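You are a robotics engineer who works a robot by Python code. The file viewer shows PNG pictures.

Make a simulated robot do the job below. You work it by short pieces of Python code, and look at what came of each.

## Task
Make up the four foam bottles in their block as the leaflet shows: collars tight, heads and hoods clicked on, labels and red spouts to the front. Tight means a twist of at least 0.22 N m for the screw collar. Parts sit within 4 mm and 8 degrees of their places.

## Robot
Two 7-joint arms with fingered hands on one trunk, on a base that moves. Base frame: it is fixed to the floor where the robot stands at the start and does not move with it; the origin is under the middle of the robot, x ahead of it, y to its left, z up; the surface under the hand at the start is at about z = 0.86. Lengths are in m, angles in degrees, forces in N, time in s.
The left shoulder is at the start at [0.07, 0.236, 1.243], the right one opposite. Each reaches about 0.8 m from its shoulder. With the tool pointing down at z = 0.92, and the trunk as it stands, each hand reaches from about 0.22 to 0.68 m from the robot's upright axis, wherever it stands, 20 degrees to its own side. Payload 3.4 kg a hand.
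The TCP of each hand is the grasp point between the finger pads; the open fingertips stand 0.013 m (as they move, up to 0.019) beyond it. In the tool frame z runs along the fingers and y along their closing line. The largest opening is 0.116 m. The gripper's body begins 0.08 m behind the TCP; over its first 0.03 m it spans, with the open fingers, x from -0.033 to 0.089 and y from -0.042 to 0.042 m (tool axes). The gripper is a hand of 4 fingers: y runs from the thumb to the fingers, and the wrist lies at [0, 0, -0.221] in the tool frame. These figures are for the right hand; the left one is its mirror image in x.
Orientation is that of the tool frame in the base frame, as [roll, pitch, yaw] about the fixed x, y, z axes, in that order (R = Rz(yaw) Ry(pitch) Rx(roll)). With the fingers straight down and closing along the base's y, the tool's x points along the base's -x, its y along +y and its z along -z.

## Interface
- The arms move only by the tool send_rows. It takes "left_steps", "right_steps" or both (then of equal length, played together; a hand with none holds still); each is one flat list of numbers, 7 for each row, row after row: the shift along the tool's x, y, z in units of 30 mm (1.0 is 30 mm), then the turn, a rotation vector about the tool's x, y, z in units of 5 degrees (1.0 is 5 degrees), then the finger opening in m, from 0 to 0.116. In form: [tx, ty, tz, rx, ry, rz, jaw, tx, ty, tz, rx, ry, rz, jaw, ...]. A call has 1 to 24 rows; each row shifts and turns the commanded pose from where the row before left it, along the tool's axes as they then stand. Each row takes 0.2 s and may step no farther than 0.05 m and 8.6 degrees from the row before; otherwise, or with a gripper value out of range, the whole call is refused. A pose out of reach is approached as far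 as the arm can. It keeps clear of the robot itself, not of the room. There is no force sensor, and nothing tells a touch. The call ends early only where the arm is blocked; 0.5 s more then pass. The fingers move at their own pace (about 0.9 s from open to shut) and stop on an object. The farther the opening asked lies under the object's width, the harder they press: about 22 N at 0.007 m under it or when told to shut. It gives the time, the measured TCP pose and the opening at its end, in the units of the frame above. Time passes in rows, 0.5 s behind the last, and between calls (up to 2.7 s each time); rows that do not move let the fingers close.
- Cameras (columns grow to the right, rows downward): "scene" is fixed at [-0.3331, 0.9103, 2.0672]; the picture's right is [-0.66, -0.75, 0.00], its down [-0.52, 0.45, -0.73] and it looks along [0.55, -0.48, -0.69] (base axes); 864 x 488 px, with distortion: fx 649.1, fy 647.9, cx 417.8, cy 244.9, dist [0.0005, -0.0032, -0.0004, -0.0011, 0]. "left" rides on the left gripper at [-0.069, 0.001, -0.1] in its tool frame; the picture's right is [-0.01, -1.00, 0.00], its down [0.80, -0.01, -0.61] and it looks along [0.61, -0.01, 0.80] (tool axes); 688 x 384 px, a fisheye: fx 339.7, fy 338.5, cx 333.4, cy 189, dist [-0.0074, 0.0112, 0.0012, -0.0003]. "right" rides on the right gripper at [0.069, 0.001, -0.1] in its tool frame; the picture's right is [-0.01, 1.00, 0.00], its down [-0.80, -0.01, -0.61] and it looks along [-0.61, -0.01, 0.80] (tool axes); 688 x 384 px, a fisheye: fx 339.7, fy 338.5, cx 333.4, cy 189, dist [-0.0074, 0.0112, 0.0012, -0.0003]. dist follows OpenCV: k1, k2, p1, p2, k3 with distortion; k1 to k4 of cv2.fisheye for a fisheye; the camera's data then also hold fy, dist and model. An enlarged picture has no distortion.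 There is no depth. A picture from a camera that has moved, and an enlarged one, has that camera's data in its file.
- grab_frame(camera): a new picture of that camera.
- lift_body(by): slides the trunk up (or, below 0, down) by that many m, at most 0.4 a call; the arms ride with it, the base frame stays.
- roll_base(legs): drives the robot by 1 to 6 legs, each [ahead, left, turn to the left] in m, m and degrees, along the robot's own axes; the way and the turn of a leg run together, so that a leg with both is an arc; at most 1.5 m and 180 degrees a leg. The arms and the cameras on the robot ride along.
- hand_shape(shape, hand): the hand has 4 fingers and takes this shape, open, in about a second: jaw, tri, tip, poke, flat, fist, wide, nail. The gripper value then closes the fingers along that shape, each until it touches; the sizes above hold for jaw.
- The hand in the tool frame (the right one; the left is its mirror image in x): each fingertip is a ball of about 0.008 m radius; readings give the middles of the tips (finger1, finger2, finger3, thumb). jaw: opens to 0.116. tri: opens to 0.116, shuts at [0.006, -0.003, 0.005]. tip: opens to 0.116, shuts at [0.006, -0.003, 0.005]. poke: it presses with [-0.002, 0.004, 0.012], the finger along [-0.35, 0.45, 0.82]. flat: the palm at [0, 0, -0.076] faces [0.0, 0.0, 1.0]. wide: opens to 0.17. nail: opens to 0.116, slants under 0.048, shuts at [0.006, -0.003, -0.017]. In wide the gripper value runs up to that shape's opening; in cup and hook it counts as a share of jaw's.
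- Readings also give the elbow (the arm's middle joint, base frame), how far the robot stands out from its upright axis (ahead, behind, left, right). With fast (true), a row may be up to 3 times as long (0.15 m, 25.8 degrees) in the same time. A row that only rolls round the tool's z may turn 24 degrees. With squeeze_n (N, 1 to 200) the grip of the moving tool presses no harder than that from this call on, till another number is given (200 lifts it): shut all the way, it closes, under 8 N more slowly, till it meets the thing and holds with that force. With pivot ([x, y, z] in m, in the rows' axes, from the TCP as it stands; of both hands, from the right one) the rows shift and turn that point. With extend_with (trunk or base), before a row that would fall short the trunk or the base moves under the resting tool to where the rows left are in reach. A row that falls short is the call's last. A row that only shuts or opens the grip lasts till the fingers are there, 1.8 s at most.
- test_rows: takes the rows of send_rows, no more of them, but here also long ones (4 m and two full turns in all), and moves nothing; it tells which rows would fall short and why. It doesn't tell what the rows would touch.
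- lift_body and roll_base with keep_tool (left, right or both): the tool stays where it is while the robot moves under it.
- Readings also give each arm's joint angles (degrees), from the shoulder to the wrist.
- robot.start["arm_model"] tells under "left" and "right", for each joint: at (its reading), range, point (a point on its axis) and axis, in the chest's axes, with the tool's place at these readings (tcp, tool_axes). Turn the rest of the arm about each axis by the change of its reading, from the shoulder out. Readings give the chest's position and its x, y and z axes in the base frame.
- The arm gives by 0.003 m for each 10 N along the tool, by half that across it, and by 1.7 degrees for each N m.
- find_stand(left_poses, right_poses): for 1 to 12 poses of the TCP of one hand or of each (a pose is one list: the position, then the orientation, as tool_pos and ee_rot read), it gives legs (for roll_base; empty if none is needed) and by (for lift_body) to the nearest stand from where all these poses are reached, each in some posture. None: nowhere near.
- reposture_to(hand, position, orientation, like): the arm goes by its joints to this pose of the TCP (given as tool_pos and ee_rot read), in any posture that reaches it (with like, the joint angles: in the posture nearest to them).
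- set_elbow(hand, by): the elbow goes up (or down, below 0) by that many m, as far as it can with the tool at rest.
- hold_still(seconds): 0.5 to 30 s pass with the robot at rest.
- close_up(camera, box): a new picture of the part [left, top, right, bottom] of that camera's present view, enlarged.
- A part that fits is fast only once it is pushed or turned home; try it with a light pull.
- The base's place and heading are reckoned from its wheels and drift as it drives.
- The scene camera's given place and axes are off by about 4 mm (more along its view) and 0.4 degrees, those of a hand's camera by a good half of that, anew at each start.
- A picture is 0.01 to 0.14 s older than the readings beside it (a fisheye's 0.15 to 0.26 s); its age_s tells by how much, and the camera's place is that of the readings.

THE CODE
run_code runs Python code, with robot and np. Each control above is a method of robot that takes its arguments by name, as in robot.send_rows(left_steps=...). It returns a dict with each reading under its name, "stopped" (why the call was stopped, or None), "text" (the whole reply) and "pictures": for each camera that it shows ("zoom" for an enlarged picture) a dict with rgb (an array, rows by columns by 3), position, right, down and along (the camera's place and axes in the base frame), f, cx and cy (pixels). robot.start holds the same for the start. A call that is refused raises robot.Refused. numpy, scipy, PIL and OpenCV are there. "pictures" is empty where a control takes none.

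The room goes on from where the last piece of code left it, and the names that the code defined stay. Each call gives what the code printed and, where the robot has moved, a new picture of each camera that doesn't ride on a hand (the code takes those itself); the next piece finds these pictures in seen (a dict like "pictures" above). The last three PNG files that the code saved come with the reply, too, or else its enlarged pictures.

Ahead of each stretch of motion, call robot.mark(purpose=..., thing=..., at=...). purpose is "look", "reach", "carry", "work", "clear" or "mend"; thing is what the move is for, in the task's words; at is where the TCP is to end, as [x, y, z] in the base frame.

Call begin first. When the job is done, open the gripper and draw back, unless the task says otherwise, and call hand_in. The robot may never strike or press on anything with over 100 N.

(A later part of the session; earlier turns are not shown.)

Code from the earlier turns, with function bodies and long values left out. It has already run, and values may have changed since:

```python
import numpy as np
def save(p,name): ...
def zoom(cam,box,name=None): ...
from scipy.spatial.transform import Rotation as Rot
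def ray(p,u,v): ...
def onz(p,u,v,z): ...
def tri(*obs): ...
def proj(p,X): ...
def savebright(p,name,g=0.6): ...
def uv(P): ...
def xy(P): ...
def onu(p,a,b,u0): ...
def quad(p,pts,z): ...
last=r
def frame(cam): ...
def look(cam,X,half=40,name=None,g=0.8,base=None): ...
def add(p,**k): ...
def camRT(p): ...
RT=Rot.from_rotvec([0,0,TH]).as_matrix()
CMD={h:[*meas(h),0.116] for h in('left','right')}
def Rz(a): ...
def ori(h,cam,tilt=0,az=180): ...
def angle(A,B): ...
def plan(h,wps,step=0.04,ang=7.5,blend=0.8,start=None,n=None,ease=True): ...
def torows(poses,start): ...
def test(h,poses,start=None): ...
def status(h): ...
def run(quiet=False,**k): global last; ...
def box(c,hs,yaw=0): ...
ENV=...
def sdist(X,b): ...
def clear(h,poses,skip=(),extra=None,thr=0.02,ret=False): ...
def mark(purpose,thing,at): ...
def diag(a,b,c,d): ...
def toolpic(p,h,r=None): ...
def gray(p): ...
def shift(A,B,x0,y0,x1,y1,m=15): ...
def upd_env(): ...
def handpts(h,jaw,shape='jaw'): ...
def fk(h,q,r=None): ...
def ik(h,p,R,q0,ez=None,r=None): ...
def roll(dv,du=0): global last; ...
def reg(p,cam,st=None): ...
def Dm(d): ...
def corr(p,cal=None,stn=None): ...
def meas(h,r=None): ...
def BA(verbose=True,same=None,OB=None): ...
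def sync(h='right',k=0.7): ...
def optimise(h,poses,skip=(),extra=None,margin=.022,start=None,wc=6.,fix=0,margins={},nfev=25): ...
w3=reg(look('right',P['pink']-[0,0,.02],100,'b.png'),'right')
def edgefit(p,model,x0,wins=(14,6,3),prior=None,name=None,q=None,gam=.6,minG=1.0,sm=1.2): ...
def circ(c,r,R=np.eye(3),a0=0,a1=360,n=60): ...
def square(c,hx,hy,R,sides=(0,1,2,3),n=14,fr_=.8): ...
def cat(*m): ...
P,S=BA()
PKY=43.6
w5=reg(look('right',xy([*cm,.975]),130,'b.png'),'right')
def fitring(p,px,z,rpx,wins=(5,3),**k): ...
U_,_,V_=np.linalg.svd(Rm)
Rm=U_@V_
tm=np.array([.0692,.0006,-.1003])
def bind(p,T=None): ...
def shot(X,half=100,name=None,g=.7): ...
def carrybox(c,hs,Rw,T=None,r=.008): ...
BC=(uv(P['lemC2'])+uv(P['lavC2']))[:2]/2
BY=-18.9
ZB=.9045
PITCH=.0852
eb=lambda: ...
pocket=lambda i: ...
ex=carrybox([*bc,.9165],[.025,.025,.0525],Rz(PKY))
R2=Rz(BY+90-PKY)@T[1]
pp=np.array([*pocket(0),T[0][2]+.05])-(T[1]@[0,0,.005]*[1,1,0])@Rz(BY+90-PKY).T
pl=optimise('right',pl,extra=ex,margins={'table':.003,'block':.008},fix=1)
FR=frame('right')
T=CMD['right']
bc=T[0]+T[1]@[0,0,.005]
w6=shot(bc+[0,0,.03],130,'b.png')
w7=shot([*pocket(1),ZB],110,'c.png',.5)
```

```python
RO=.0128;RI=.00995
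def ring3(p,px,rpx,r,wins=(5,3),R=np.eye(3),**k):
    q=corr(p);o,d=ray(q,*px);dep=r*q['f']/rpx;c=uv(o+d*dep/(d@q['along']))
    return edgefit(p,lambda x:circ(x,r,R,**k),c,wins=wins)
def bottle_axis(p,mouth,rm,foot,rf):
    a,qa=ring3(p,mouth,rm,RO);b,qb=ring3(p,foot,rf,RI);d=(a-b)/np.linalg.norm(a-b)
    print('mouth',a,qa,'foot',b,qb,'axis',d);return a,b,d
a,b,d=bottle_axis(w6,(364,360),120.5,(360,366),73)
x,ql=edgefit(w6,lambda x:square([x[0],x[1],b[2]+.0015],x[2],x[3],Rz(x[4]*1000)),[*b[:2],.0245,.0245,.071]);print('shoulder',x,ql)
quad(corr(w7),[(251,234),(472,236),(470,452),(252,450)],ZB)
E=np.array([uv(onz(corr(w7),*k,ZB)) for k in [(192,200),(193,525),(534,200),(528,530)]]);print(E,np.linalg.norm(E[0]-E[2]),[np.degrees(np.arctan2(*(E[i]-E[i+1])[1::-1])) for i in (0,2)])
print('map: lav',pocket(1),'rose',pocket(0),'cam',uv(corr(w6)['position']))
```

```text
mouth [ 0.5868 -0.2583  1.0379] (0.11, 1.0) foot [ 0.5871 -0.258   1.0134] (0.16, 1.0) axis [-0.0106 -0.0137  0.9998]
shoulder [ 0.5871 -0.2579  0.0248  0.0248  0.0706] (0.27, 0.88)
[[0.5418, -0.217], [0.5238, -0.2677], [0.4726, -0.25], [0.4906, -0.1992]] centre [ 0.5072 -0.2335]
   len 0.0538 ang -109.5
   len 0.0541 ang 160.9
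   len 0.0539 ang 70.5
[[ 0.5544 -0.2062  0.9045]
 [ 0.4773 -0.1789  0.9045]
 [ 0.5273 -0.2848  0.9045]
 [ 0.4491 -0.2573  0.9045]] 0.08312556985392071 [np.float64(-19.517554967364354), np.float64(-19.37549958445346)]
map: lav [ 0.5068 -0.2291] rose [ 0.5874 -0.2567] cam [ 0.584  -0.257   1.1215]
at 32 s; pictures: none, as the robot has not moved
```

```python
w8=shot([.5072,-.2335,ZB-.01],55,'a.png',.4)
Rb=Rz(-19.4)
x,ql=edgefit(w8,lambda x:square([x[0],x[1],ZB],x[2],x[3],Rz(x[4]*1000)),[.5072,-.2335,.027,.027,-.0194],wins=(3,2),gam=.4,name='b.png');print(x,ql)
y,ql=edgefit(w8,lambda y:square([*(x[:2]+y[0]*Rb[:2,1]),ZB-.031],.0255+y[2],y[1],Rz(x[4]*1000),sides=(1,2,3),fr_=.6),[0,.0255,0],wins=(10,4),gam=.4,name='c.png',sm=2);print(y,ql)
```

```text
[ 0.507  -0.2332  0.027   0.0268 -0.0196] (0.19, 0.88)
[-0.0002  0.0259  0.0004] (0.25, 0.9)
at 32 s; pictures: a.png, b.png, c.png
```

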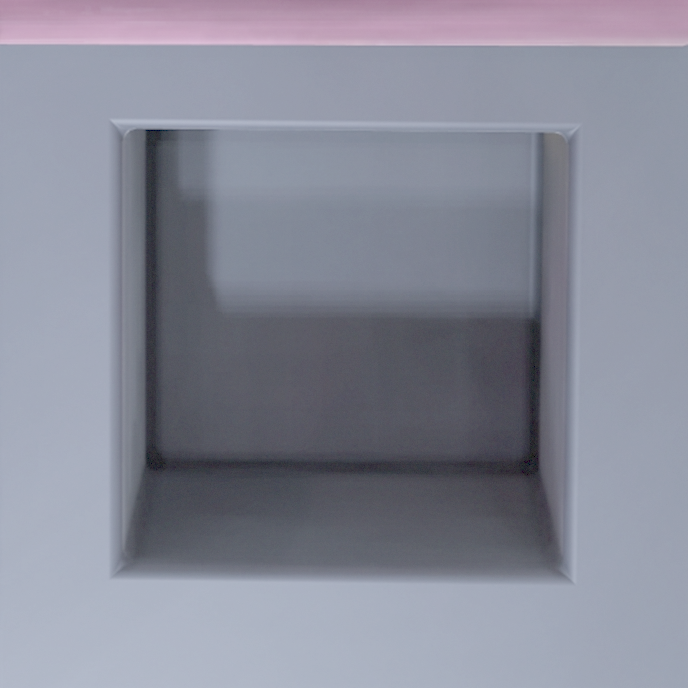

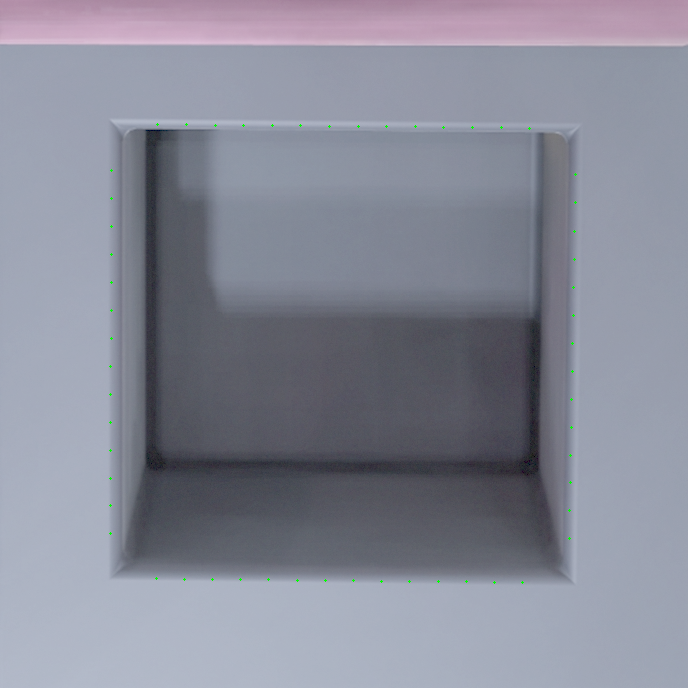

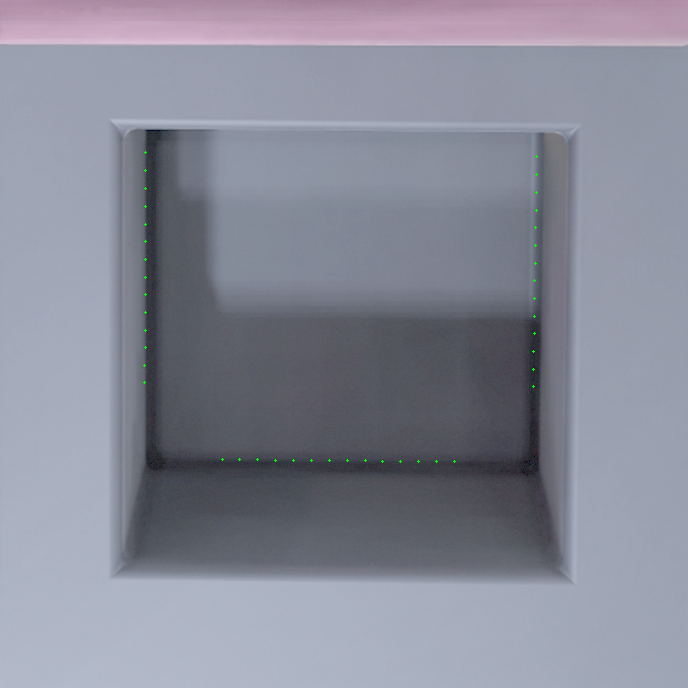

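```python
def alignR(a,b):
    a=np.array(a,float)/np.linalg.norm(a);b=np.array(b,float)/np.linalg.norm(b);v=np.cross(a,b);s=np.linalg.norm(v)
    return np.eye(3) if s<1e-9 else Rot.from_rotvec(v/s*np.arctan2(s,a@b)).as_matrix()
def moveobj(Xo,ao,Xt,at,dyaw=0,T=None):
    T=T or CMD['right'];Rc=Rot.from_rotvec(np.radians(dyaw)*np.array(at)/np.linalg.norm(at)).as_matrix()@alignR(ao,at)
    return np.array(Xt)+Rc@(T[0]-np.array(Xo)),Rc@T[1]
e_,n_=Rz(-19.45)[:,0],Rz(-19.45)[:,1]
up=np.array([0,0,1.])+.011*n_+.002*e_;up/=np.linalg.norm(up)
bot=b-d*.0995;tgt=np.array([.5071,-.2333,ZB])+.0855*e_
pT,RT_=moveobj(bot,d,tgt,up,dyaw=-19.45+90-70.6);print(pT-CMD['right'][0],bot)
pl=[(pT+up*.007,RT_,0.),(pT+up*.004,RT_,0.),(pT-up*.001,RT_,0.),(pT-up*.006,RT_,0.)]
run(right=pl)
FR=frame('right');savebright(FR,'a.png',.6)
z=zoom('scene',[440,150,530,230]);savebright(z,'b.png',.6)
```

```text
[ 0.001  -0.0031 -0.0094] [ 0.5881 -0.2566  0.9139]
right t 33.2 pos [ 0.5862 -0.2593  0.9836] err mm [ 0.5 -0.4 -2.1] rot err [ 0.02 -0.17  0.34] open 0.0448 
  q [73.6, 72.5, -82.6, 47.8, 95.0, -46.9, 82.0] elbow [ 0.208 -0.065  1.216] chest z 1.2453 stopped None
at 33 s; pictures: scene, a.png, b.png
```

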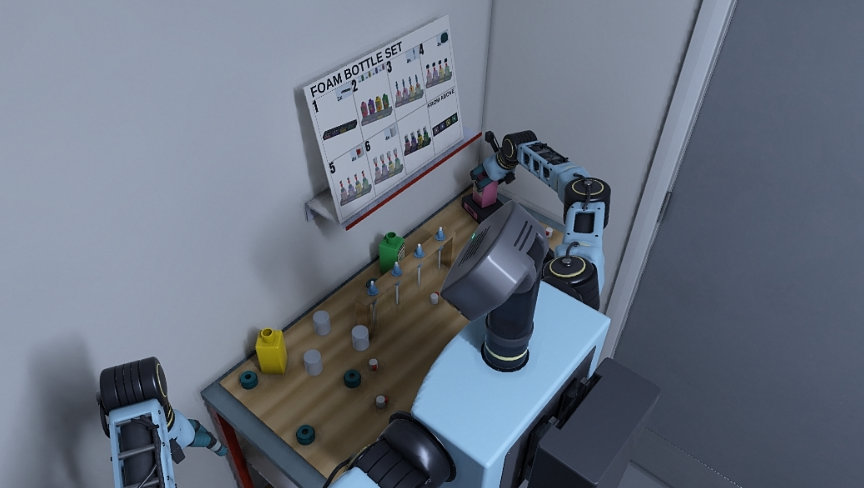

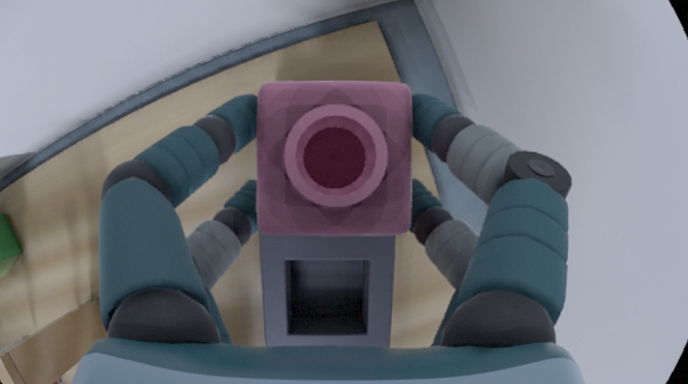

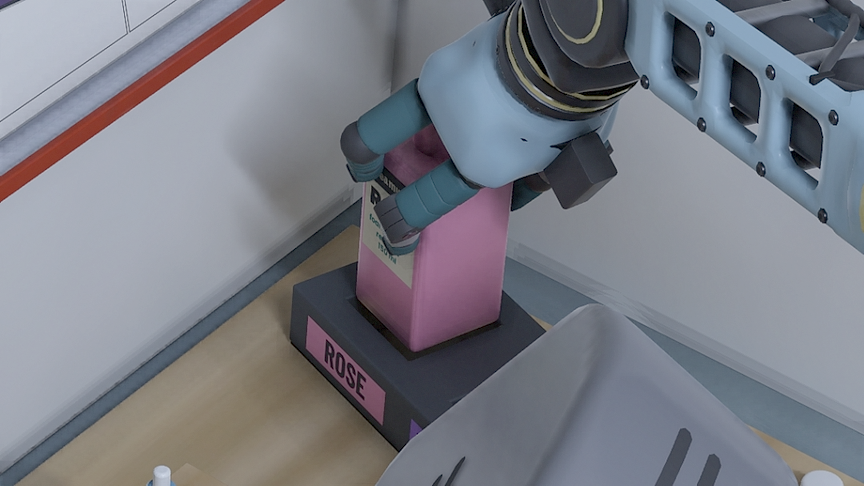

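```python
T=CMD['right'];bc=T[0]+T[1]@[0,0,.005]
w9=shot([.5071,-.2333,ZB-.01],55,'a.png',.4)
x,ql=edgefit(w9,lambda x:square([x[0],x[1],ZB],x[2],x[3],Rz(x[4]*1000)),[.5071,-.2333,.027,.027,-.0195],wins=(12,4,2),gam=.4,name='a.png');print(x,ql)
z=reg(zoom('scene',[462,190,507,225]),'scene');savebright(z,'b.png',.5);s11=z
```

```text
numpy/_core/fromnumeric.py:3860: RuntimeWarning: Mean of empty slice.
  return _methods._mean(a, axis=axis, dtype=dtype,
numpy/_core/_methods.py:144: RuntimeWarning: invalid value encountered in scalar divide
  ret = ret.dtype.type(ret / rcount)
[ 0.2711 -0.8957  0.0014  0.8204 -0.0467] (nan, 0.0)
at 33 s; pictures: a.png, b.png
```

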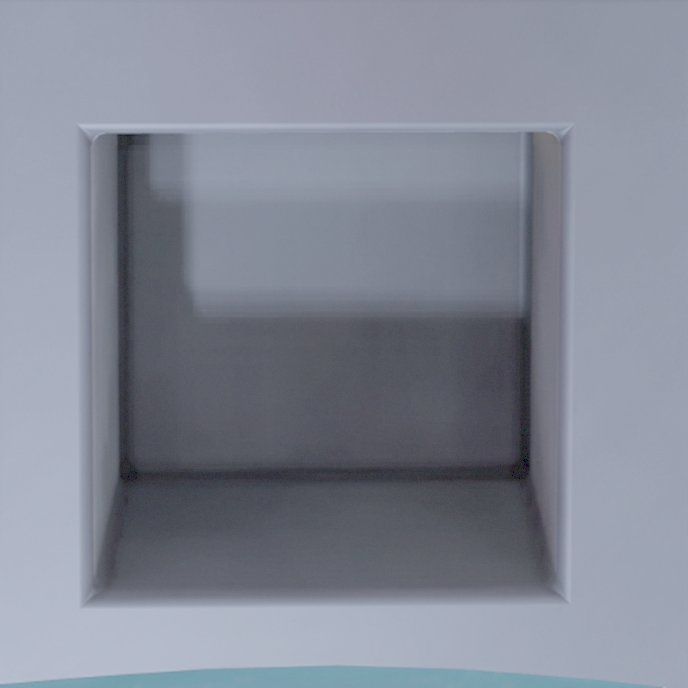

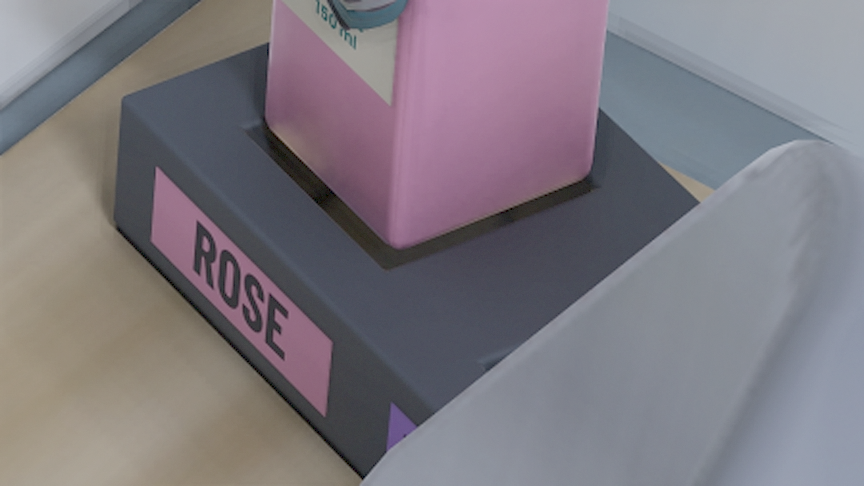

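```python
for z_ in (ZB,ZB-.003):
    quad(corr(w9),[(78,123),(574,122),(572,604),(81,607)],z_);quad(corr(w8),[(109,118),(581,123),(577,584),(108,578)],z_)
print(uv(corr(w9)['position']))
```

```text
[[0.5418, -0.2142], [0.5238, -0.2653], [0.4721, -0.2476], [0.4903, -0.1961]] centre [ 0.5069 -0.2309]
   len 0.0542 ang -109.4
   len 0.0547 ang 161.1
   len 0.0546 ang 70.5
[[0.5421, -0.217], [0.5238, -0.2683], [0.4721, -0.2504], [0.4906, -0.1986]] centre [ 0.5071 -0.2337]
   len 0.0545 ang -109.6
   len 0.0547 ang 160.9
   len 0.0550 ang 70.3
[[0.5411, -0.2136], [0.5229, -0.2654], [0.4703, -0.2474], [0.4888, -0.1952]] centre [ 0.5057 -0.2305]
   len 0.0550 ang -109.4
   len 0.0555 ang 161.1
   len 0.0555 ang 70.5
[[0.5415, -0.2164], [0.523, -0.2685], [0.4705, -0.2503], [0.4893, -0.1978]] centre [ 0.506  -0.2334]
   len 0.0553 ang -109.6
   len 0.0555 ang 160.9
   len 0.0558 ang 70.3
[ 0.5869 -0.2574  1.106 ]
at 33 s; pictures: none, as the robot has not moved
```

```python
p0=CMD['right'][0]+np.array([.0001,.002,0]);R0=CMD['right'][1]
run(right=[(p0,R0,0.),(p0-[0,0,.004],R0,0.),(p0-[0,0,.009],R0,0.)])
z=zoom('scene',[462,190,507,225]);savebright(z,'b.png',.5)
FR=frame('right');savebright(FR,'a.png',.6)
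```

```text
right t 34.3 pos [ 0.5866 -0.2571  0.9762] err mm [ 0.8 -0.1 -0.5] rot err [ 0.26 -0.24  0.51] open 0.0448 
  q [72.4, 72.1, -82.6, 47.6, 95.5, -45.8, 82.0] elbow [ 0.209 -0.065  1.218] chest z 1.2453 stopped None
at 34 s; pictures: scene, b.png, a.png
```

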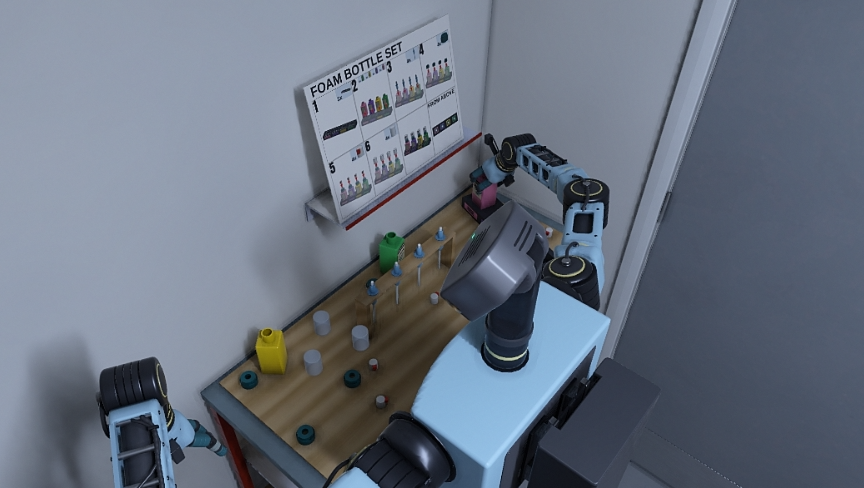

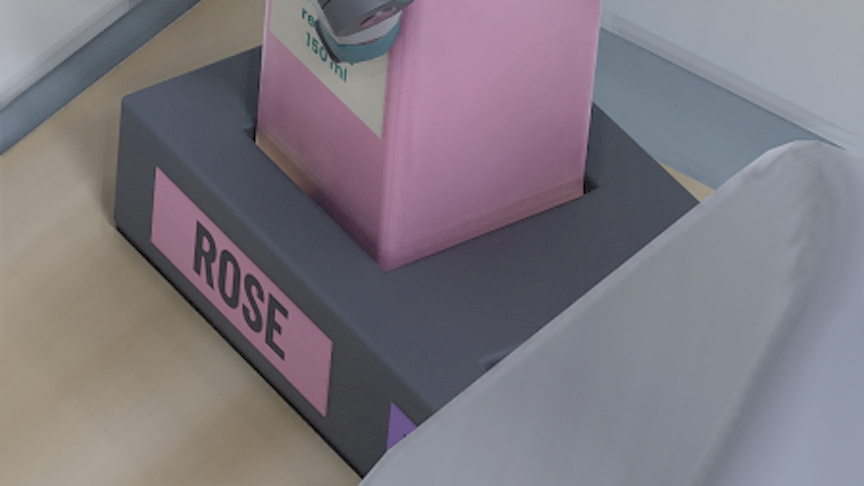

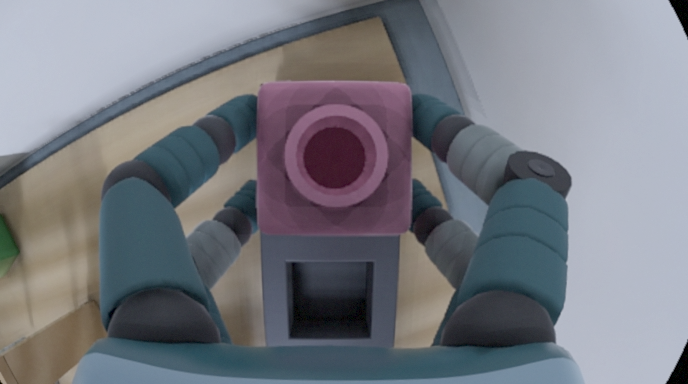

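```python
p1=p0.copy();p1[2]=.9535
run(right=plan('right',[(p1,None,None,.008)],ease=False))
FR=frame('right');savebright(FR,'a.png',.6)
z=zoom('scene',[440,150,530,230]);savebright(z,'b.png',.6)
```

```text
right t 35.3 pos [ 0.5839 -0.2562  0.957 ] err mm [-1.9  0.8  3.5] rot err [ 0.23 -0.34  0.31] open 0.0449 
  q [69.2, 70.4, -82.1, 45.2, 97.7, -43.0, 80.3] elbow [ 0.216 -0.062  1.208] chest z 1.2454 stopped None
at 35 s; pictures: scene, a.png, b.png
```

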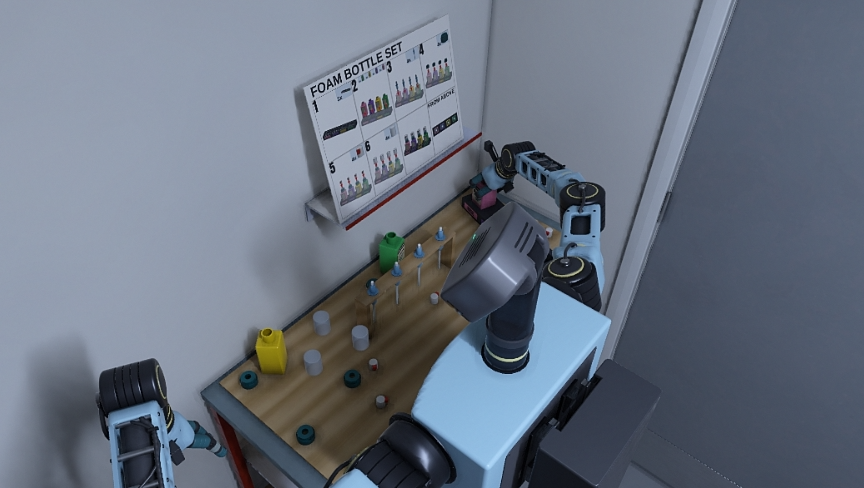

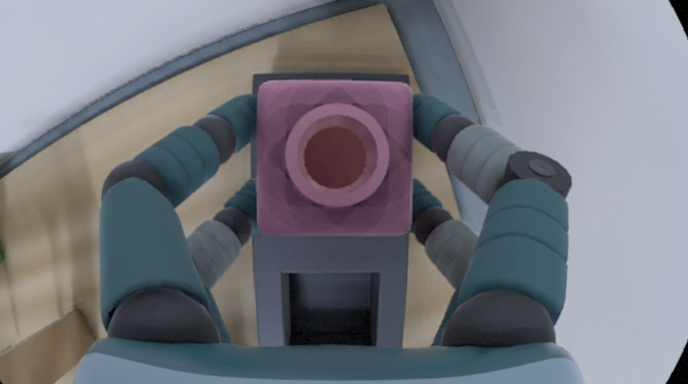

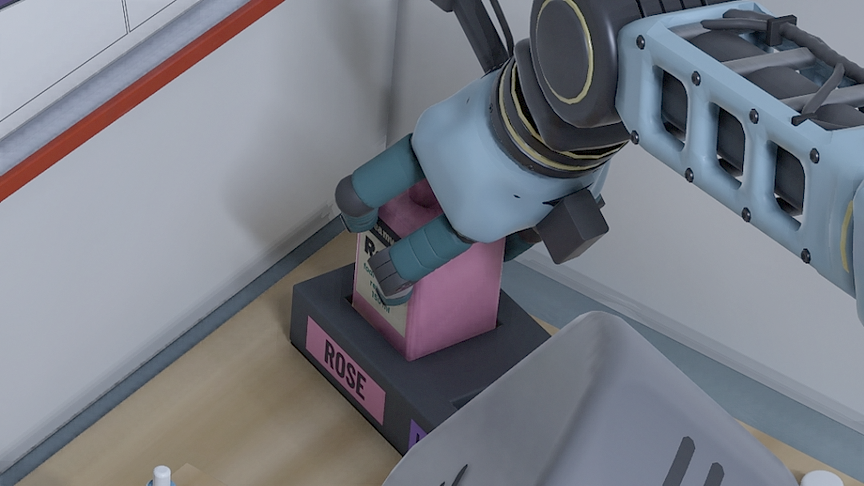

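```python
ZT=.868
def put_env(k,i):
    c=pocket(i);ENV[k]=box([*c,.925],[.025,.025,.047],BY);ENV[k+'N']=box([*c,.984],[.013,.013,.012],BY)
put_env('pink',0);ENV['table']=box([.49,.13,ZT-.1],[.205,.5,.1])
PU=uv(P['purple']);PUY=80.5;tilt=34
Rp=ori('right',PUY-90,tilt,PUY+90);gp=np.array([PU[0],PU[1],.947])-Rp@[0,0,.005];pre=gp-Rp@[0,0,.06]
c=CMD['right'];o=(c[0]+[0,0,.003],c[1],.074)
pl=plan('right',[(o[0]-o[1]@[0,0,.075],None,None,.03),([.44,-.15,1.04],Rp,.08),(pre,Rp,None,.03)],start=o)
pl=[o]+optimise('right',pl,start=o,fix=2,margins={'pink':.009});clear('right',pl,thr=.025);print(test('right',pl))
```

```text
max step 0.041 2.8 rows 10
clear: {'purpleN': (0.021, 8, [-0.019, -0.048, 0.005]), 'pink': (0.0098, 0, [-0.019, -0.045, 0.005]), 'pinkN': (0.0227, 1, [0.019, -0.045, 0.005])}
every row is in reach
right fingertips at the last pose, as now bent (base frame): [[0.416, -0.067, 1.007], [0.384, -0.065, 0.985], [0.386, -0.005, 0.985], [0.417, -0.007, 1.007]]
at 35 s; pictures: scene
```

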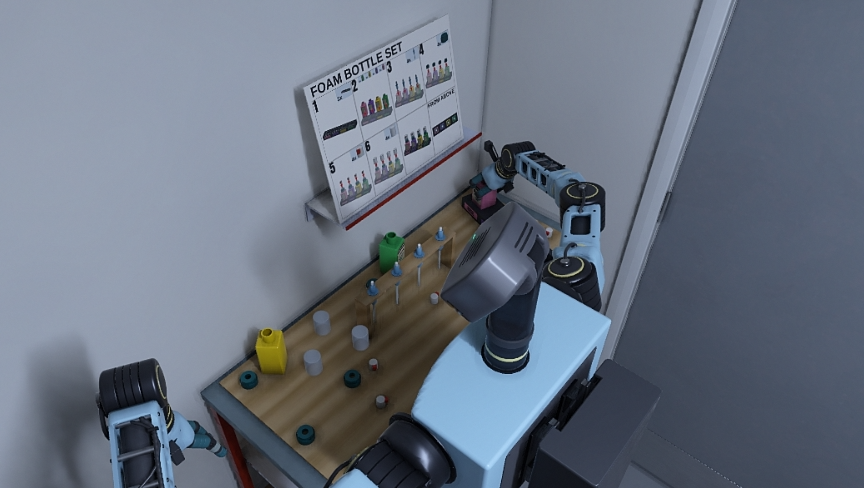

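```python
pl[0]=(c[0],c[1],.074)
mark('clear','pink bottle',pl[3][0]);mark('reach','purple bottle',gp)
run(right=pl)
def rd(p):
    return reg(p,'right')
def shot(X,half=100,name=None,g=.7):
    return rd(look('right',xy(X),half,name,g,base=corr(rd(dict(FR)))))
FR=frame('right');savebright(FR,'a.png',.6)
w10=shot([*PU[:2],.975],100,'b.png')
z=zoom('scene',[440,170,530,250]);savebright(z,'c.png',.6)
```

```text
right t 39.0 pos [ 0.3896 -0.0903  1.0009] err mm [-0.3 -0.5  0. ] rot err [-0.13 -0.28  0.14] open 0.0782 
  q [71.5, 124.2, -91.3, 126.6, 77.0, -37.4, 109.2] elbow [-0.017 -0.053  1.287] chest z 1.2458 stopped None
at 39 s; pictures: scene, a.png, b.png, c.png
```

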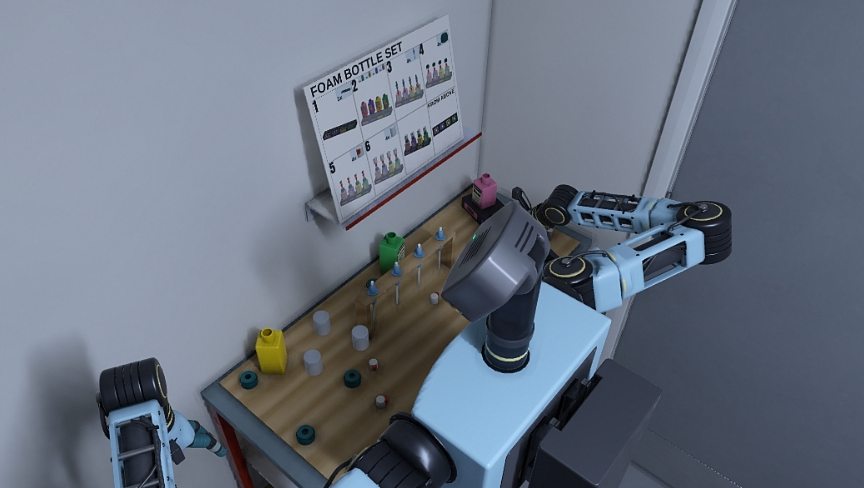

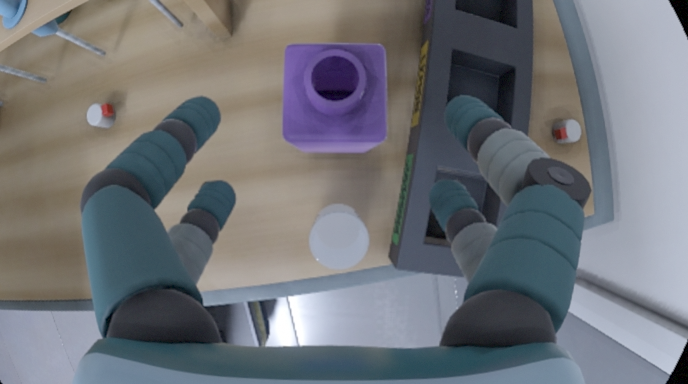

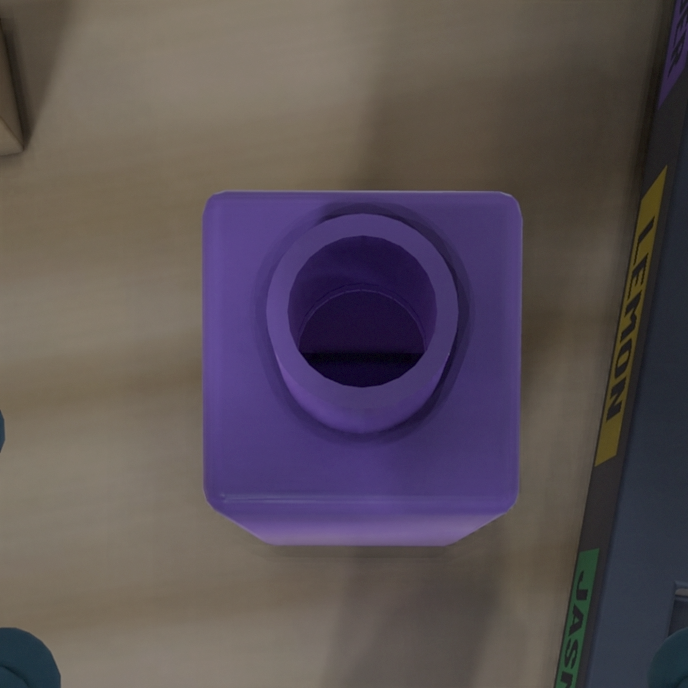

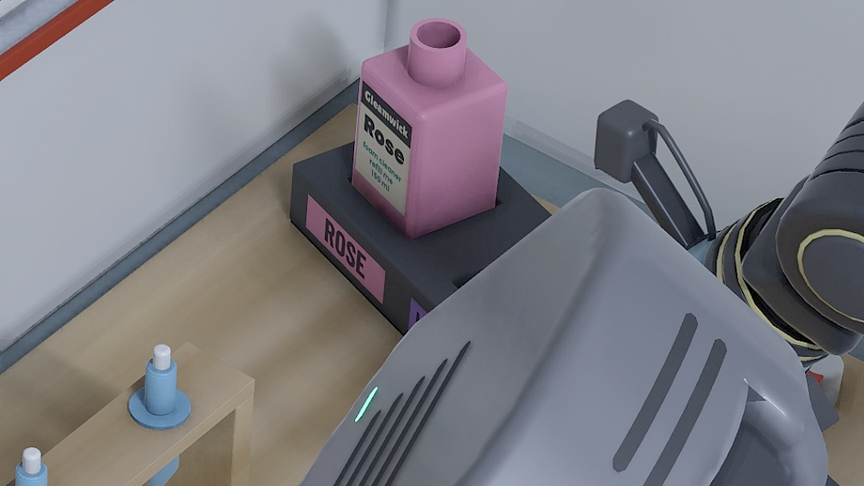

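```python
def fused(p):
    """camera pose half from the commanded pose, half from the readings, in the frame of the commands"""
    q=bind(p);a,R=meas('right');c=CMD['right']
    Rf=Rot.from_rotvec(.6*Rot.from_matrix(R@c[1].T).as_rotvec()).as_matrix()@c[1]
    return bind(p,(c[0],Rf))
def bottle_top(p,px,rpx,yaw,sides=(0,2,3)):
    a,qa=ring3(p,px,rpx,RO)
    x,ql=edgefit(p,lambda x:square([a[0],a[1],a[2]-.023],x[0],x[0],Rz(x[1]*1000),sides=sides),[.0248,yaw/1000],wins=(8,3))
    print('mouth',a,qa,'half',x[0],'yaw',x[1]*1000,ql);return a,x[1]*1000
a,PUY=bottle_top(bind(w10),(362,311),96.5,80.5)
h4=uv(onz(corr(rd(FR)),339,241,.915));print('hood4',h4,'headC',uv(onz(corr(FR),97,116,.889)),'headD',uv(onz(corr(FR),571,131,.889)))
Rp=ori('right',PUY-90,tilt,PUY+90);gp=np.array([a[0],a[1],a[2]-.041])-Rp@[0,0,.005]
pl=plan('right',[(gp,Rp,.074,.025)]);clear('right',pl,thr=.02)
run(right=pl+[(gp,Rp,.074),(gp,Rp,0.0)],squeeze_n=15);print(last['right_fingertips'])
FR=frame('right');w11=bind(shot(a-[0,0,.012],130,'b.png',.55))
```

```text
mouth [ 0.426  -0.0975  0.9839] (0.13, 0.88) half 0.024849455702514504 yaw 79.99404528606172 (0.64, 0.83)
hood4 [ 0.3427 -0.0862  0.915 ] headC [0.4665 0.0955 0.889 ] headD [ 0.3884 -0.2887  0.889 ]
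clear: {'purple': (0.0093, 3, [0.019, -0.045, 0.005])}
right t 42.1 pos [ 0.4209 -0.097   0.9456] err mm [-2.4  0.  -1.5] rot err [-0.  -0.   0.3] open 0.0448 
  q [72.2, 112.6, -99.5, 117.3, 67.2, -31.7, 117.3] elbow [ 0.025 -0.077  1.268] chest z 1.2465 stopped None
[[0.019, 0.0309, 0.0039], [-0.0189, 0.031, 0.0047], [-0.019, -0.03, 0.005], [0.0184, -0.0286, 0.0039]]
at 42 s; pictures: scene, b.png
```

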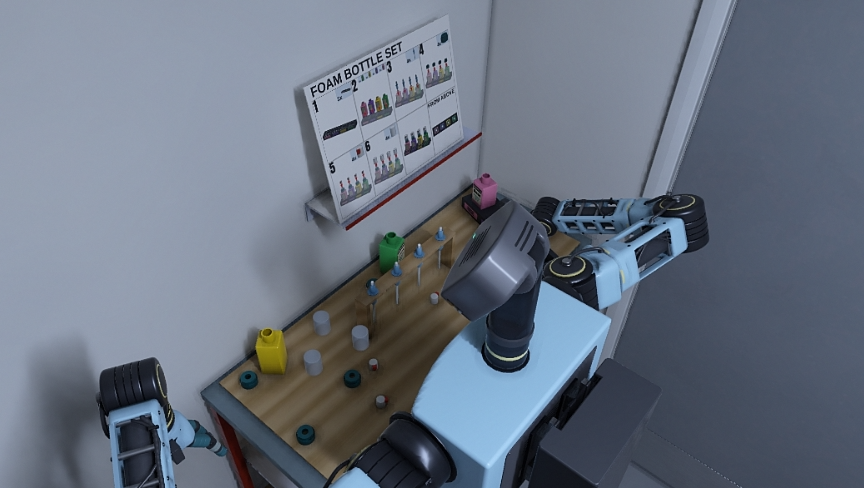

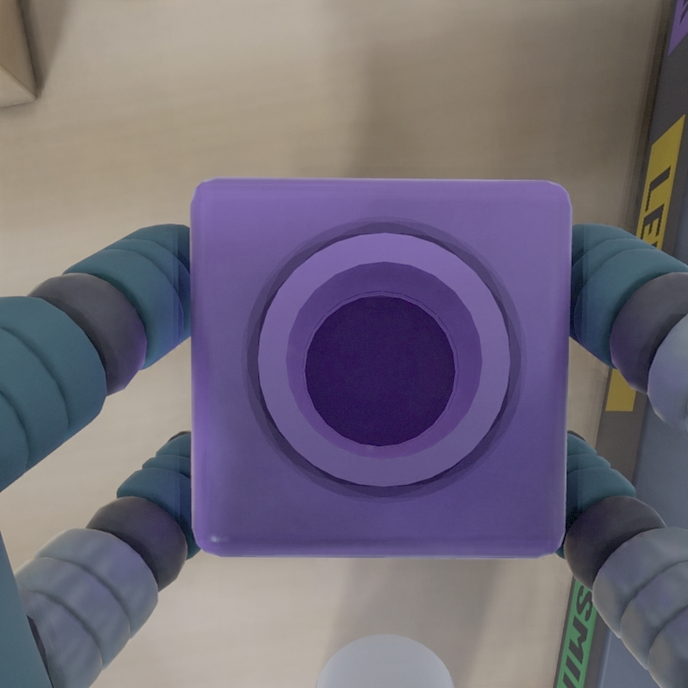

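```python
a,b,d=bottle_axis(w11,(384,359),126,(380,370),75)
T=CMD['right'];ZG=T[0][2];del ENV['purple'],ENV['purpleN']
ex=carrybox([*b[:2],.9165],[.025,.025,.048],Rz(PUY))
bot=b-d*.093;print(bot)
pp,R2=moveobj(bot,d,[*(pocket(1)+[0,-.001]),bot[2]+.039],[0,0,1],dyaw=BY-.3+90-PUY)
pl=plan('right',[(T[0]+[0,0,.05],None,None,.03),(pp+[-.01,.015,.014],R2,None,.035),(pp,R2,None,.015)])
clear('right',pl,extra=ex,thr=.02);print(test('right',pl))
mark('carry','purple bottle',pp-[0,0,.032])
run(right=pl)
FR=frame('right');savebright(FR,'a.png',.6)
w12=bind(shot(CMD['right'][0]+[0,0,.03],130,'b.png',.55));w13=bind(shot([*pocket(2),ZB-.01],55,'c.png',.4))
```

```text
mouth [ 0.4271 -0.0997  0.9879] (0.13, 1.0) foot [ 0.4272 -0.0993  0.9635] (0.15, 1.0) axis [-0.0037 -0.0144  0.9999]
[ 0.4276 -0.098   0.8705]
clear: {'table': (0.0113, 0, [-0.021, 0.021, 0.074]), 'block': (0.0003, 8, [-0.021, -0.018, 0.074])}
every row is in reach
right fingertips at the last pose, as now bent (base frame): [[0.542, -0.189, 0.993], [0.512, -0.184, 0.971], [0.523, -0.124, 0.971], [0.554, -0.13, 0.992]]
right t 44.4 pos [ 0.5025 -0.2269  0.986 ] err mm [-0.7  0.5 -0.1] rot err [0.37 0.01 0.36] open 0.0446 
  q [72.5, 95.2, -87.9, 81.3, 89.4, -41.4, 97.1] elbow [ 0.106 -0.089  1.249] chest z 1.2476 stopped None
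at 44 s; pictures: scene, a.png, b.png, c.png
```

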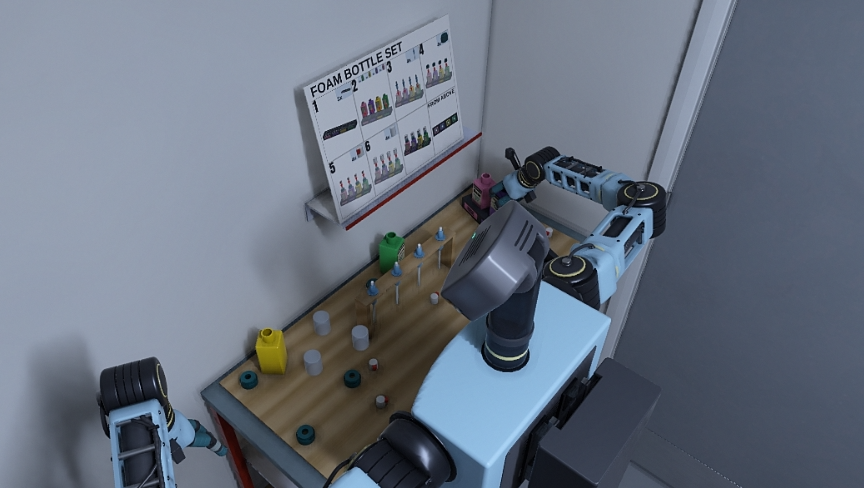

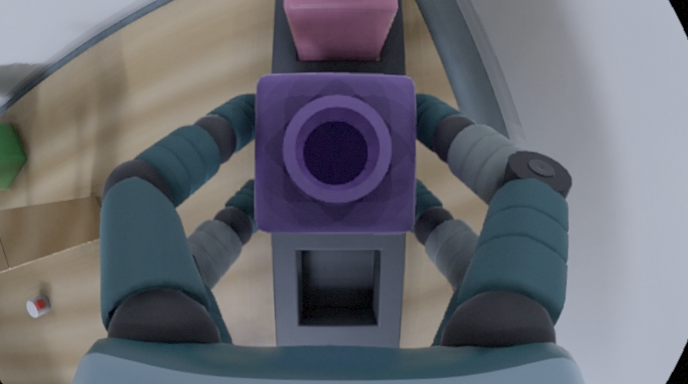

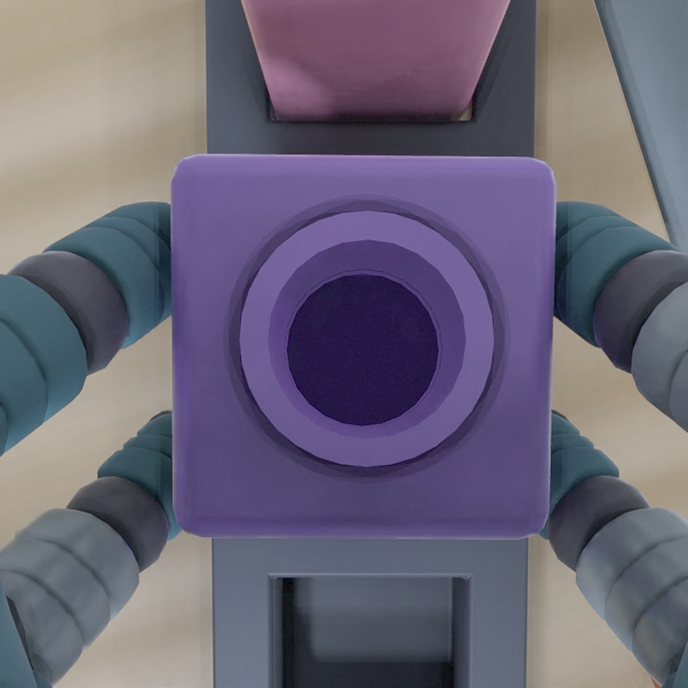

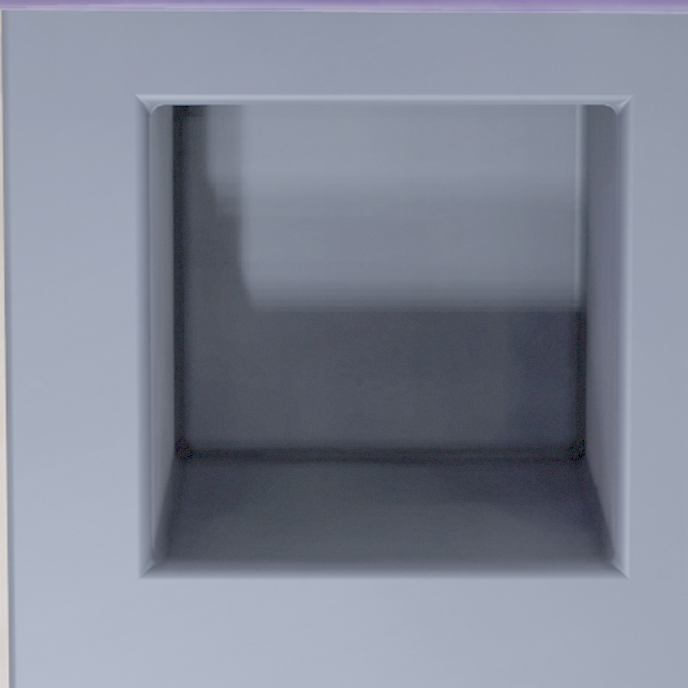

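```python
a,b,d=bottle_axis(w12,(367,338),127,(363,350),75.5)
x,ql=edgefit(w12,lambda x:square([x[0],x[1],b[2]+.0015],x[2],x[3],Rz(x[4]*1000)),[*b[:2],.0245,.0245,.071]);print('shoulder',x,ql);yb=x[4]*1000
def pocket_from(p,cs,z):
    Q=np.array([uv(onz(corr(p),*k,z)) for k in cs]);c=uv(onz(corr(p),*diag(*cs),z))
    L=[np.linalg.norm(Q[i]-Q[i-1]) for i in range(4)];an=[(np.degrees(np.arctan2(*(Q[i]-Q[i-1])[1::-1]))-BY+45)%90-45+BY for i in range(4)]
    print('pocket',c,'size',np.mean(L).round(4),'yaw',np.round(an,1));return c,np.mean(an)
for z_ in (ZB,.902): c,ya=pocket_from(w13,[(135,94),(634,94),(630,578),(138,578)],z_)
E=np.array([uv(onz(corr(w12),*k,.902)) for k in [(205,5),(214,680),(537,5),(525,680),(268,121),(475,121)]]);print(E)
m1=(E[0]+E[2])/2;m2=(E[1]+E[3])/2;ya=np.degrees(np.arctan2(*(m1-m2)[1::-1]));print('block yaw',ya,'rose near edge to lemon centre',np.linalg.norm((E[4]+E[5])/2-c))
bot=b-d*.093;print('foot',bot,'pocket',c+.0862*Rz(ya)[:,0])
```

```text
mouth [ 0.5068 -0.2302  1.0269] (0.13, 1.0) foot [ 0.5068 -0.2301  1.0025] (0.17, 1.0) axis [-0.0014 -0.0006  1.    ]
shoulder [ 0.5068 -0.2301  0.0248  0.0248  0.0701] (0.29, 0.89)
pocket [ 0.4296 -0.2069  0.9045] size 0.0539 yaw [-19.5 -19.5 -19.3 -19.7]
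pocket [ 0.4287 -0.2066  0.902 ] size 0.0546 yaw [-19.5 -19.5 -19.3 -19.7]
[[ 0.6052 -0.2245  0.902 ]
 [ 0.4409 -0.1669  0.902 ]
 [ 0.5777 -0.3038  0.902 ]
 [ 0.413  -0.2451  0.902 ]
 [ 0.5731 -0.2298  0.902 ]
 [ 0.5557 -0.2796  0.902 ]]
block yaw -19.454458813366863 rose near edge to lemon centre 0.1439818331261404
foot [ 0.5069 -0.2301  0.9095] pocket [ 0.5099 -0.2353  0.902 ]
at 44 s; pictures: none, as the robot has not moved
```

```python
last=robot.hold_still(seconds=0.5);status('right')
FR=frame('right');print(FR['age_s'])
w13=bind(shot([*pocket(2),ZB-.01],55,'c.png',.4))
```

```text
right t 44.9 pos [ 0.503  -0.2268  0.986 ] err mm [-0.1  0.6 -0.1] rot err [ 0.09 -0.32  0.44] open 0.0446 
  q [72.4, 95.3, -88.0, 81.7, 88.8, -40.9, 97.6] elbow [ 0.106 -0.089  1.249] chest z 1.2475 stopped None
0.245
at 45 s; pictures: scene, c.png
```

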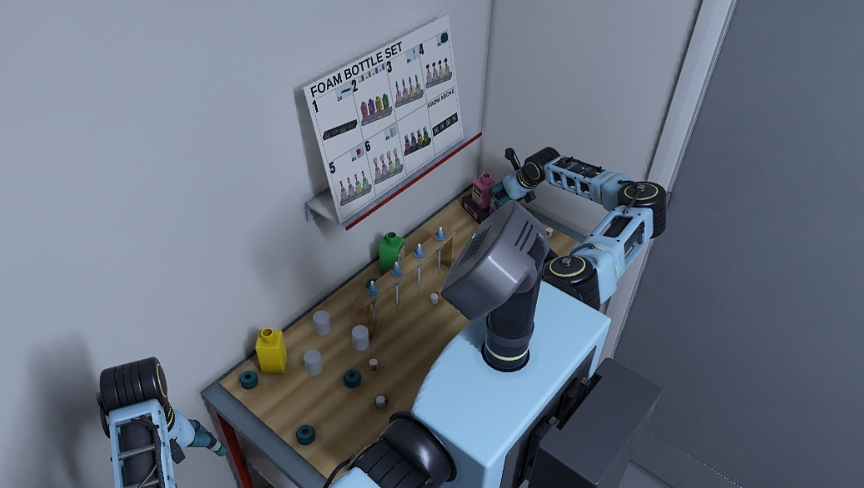

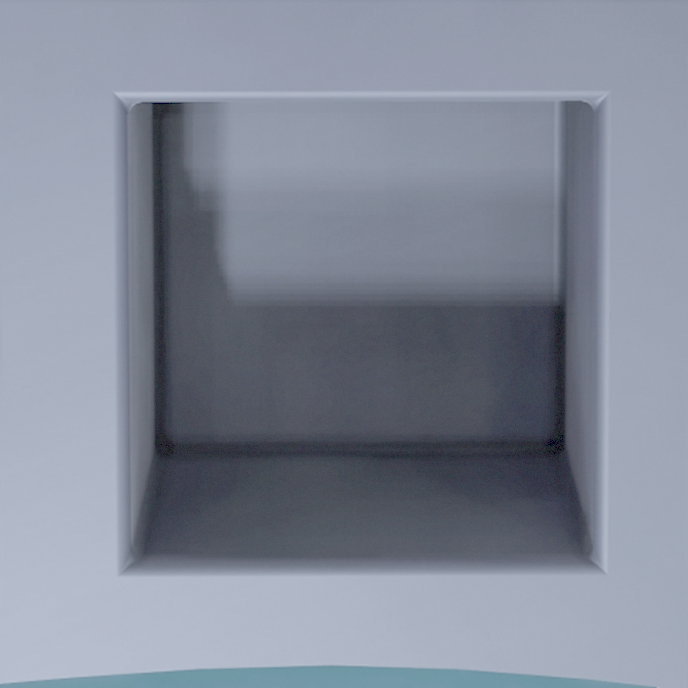

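```python
for z_ in (ZB,.902): c,ya=pocket_from(w13,[(112,91),(611,91),(609,575),(116,576)],z_)
w12=bind(shot(CMD['right'][0]+[0,0,.03],130,'b.png',.55))
print('foot',bot,'pocket',c+.0862*Rz(ya)[:,0])
```

```text
pocket [ 0.4273 -0.2036  0.9045] size 0.0546 yaw [-19.4 -19.5 -19.1 -19.6]
pocket [ 0.4264 -0.2033  0.902 ] size 0.0553 yaw [-19.4 -19.5 -19.1 -19.6]
foot [ 0.5069 -0.2301  0.9095] pocket [ 0.5077 -0.2319  0.902 ]
at 45 s; pictures: b.png
```

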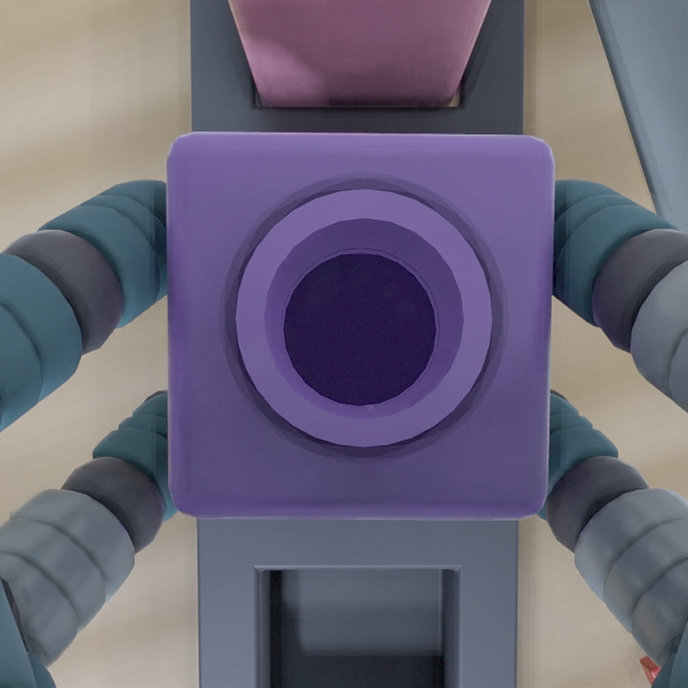

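```python
def dw(pl,n=2): return list(pl)+[pl[-1]]*n
p0,R0=moveobj(bot,d,[.5077,-.2319,bot[2]],[0,0,1],dyaw=.5)
p1=p0.copy();p1[2]=ZG+.0055
run(right=[(p0-[0,0,.001],R0,0.),(p0-[0,0,.004],R0,0.)]+plan('right',[(p1,None,None,.007)],start=(p0-[0,0,.004],R0,0.),ease=False))
FR=frame('right');savebright(FR,'a.png',.6)
```

```text
right t 46.7 pos [ 0.5049 -0.2296  0.9536] err mm [ 0.8 -0.4  1. ] rot err [ 0.01 -0.46 -0.11] open 0.0446 
  q [69.3, 92.8, -90.6, 78.6, 90.6, -35.2, 96.9] elbow [ 0.116 -0.089  1.242] chest z 1.2469 stopped None
at 47 s; pictures: scene, a.png
```

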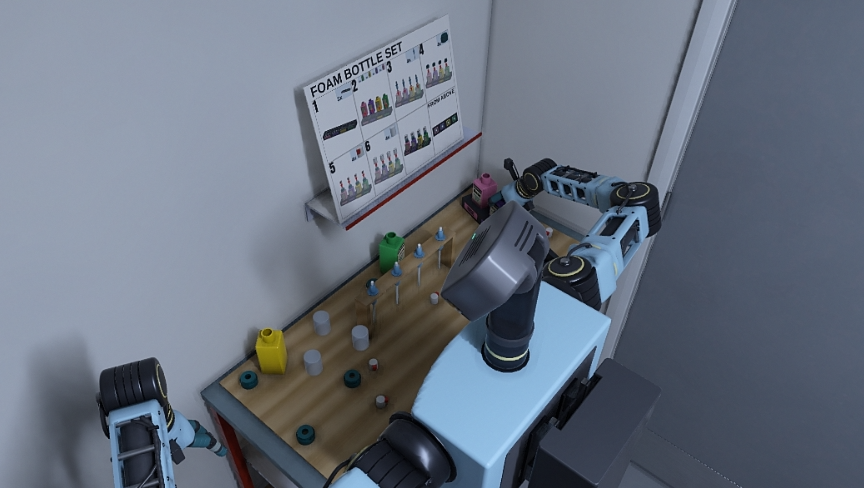

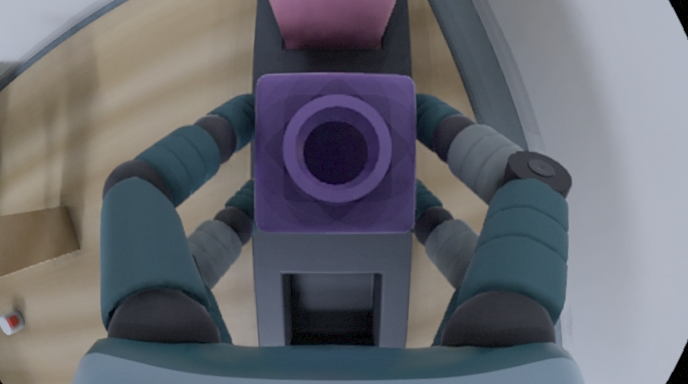

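```python
def toolcam(p):
    q=bind(p,(np.zeros(3),RT.T.copy()));return corr(q)
q=toolcam(FR)
for op,px in [(.0448,(539,170)),(.055,(544,175)),(.078,(557,175)),(.104,(561,179)),(.116,(553,178))]:
    o,d_=ray(q,*px)
    print(op,[(o+d_*(x_-o[0])/d_[0]).round(4) for x_ in (.030,.033)])
for nm,px in dict(outer=(571,185),dip=(452,132)).items():
    o,d_=ray(q,*px);print(nm,(o+d_*(.027-o[0])/d_[0]).round(4))
z=zoom('scene',[480,150,550,215]);savebright(z,'c.png',.6)
```

```text
0.0448 [array([ 0.03  ,  0.0468, -0.0451]), array([ 0.033 ,  0.0431, -0.0495])]
0.055 [array([ 0.03  ,  0.0471, -0.047 ]), array([ 0.033 ,  0.0434, -0.0513])]
0.078 [array([ 0.03  ,  0.051 , -0.0469]), array([ 0.033 ,  0.047 , -0.0512])]
0.104 [array([ 0.03  ,  0.0512, -0.0484]), array([ 0.033 ,  0.0472, -0.0526])]
0.116 [array([ 0.03  ,  0.0491, -0.0481]), array([ 0.033 ,  0.0452, -0.0523])]
outer [ 0.027   0.057  -0.0466]
dip [ 0.027   0.0323 -0.0233]
at 47 s; pictures: c.png
```

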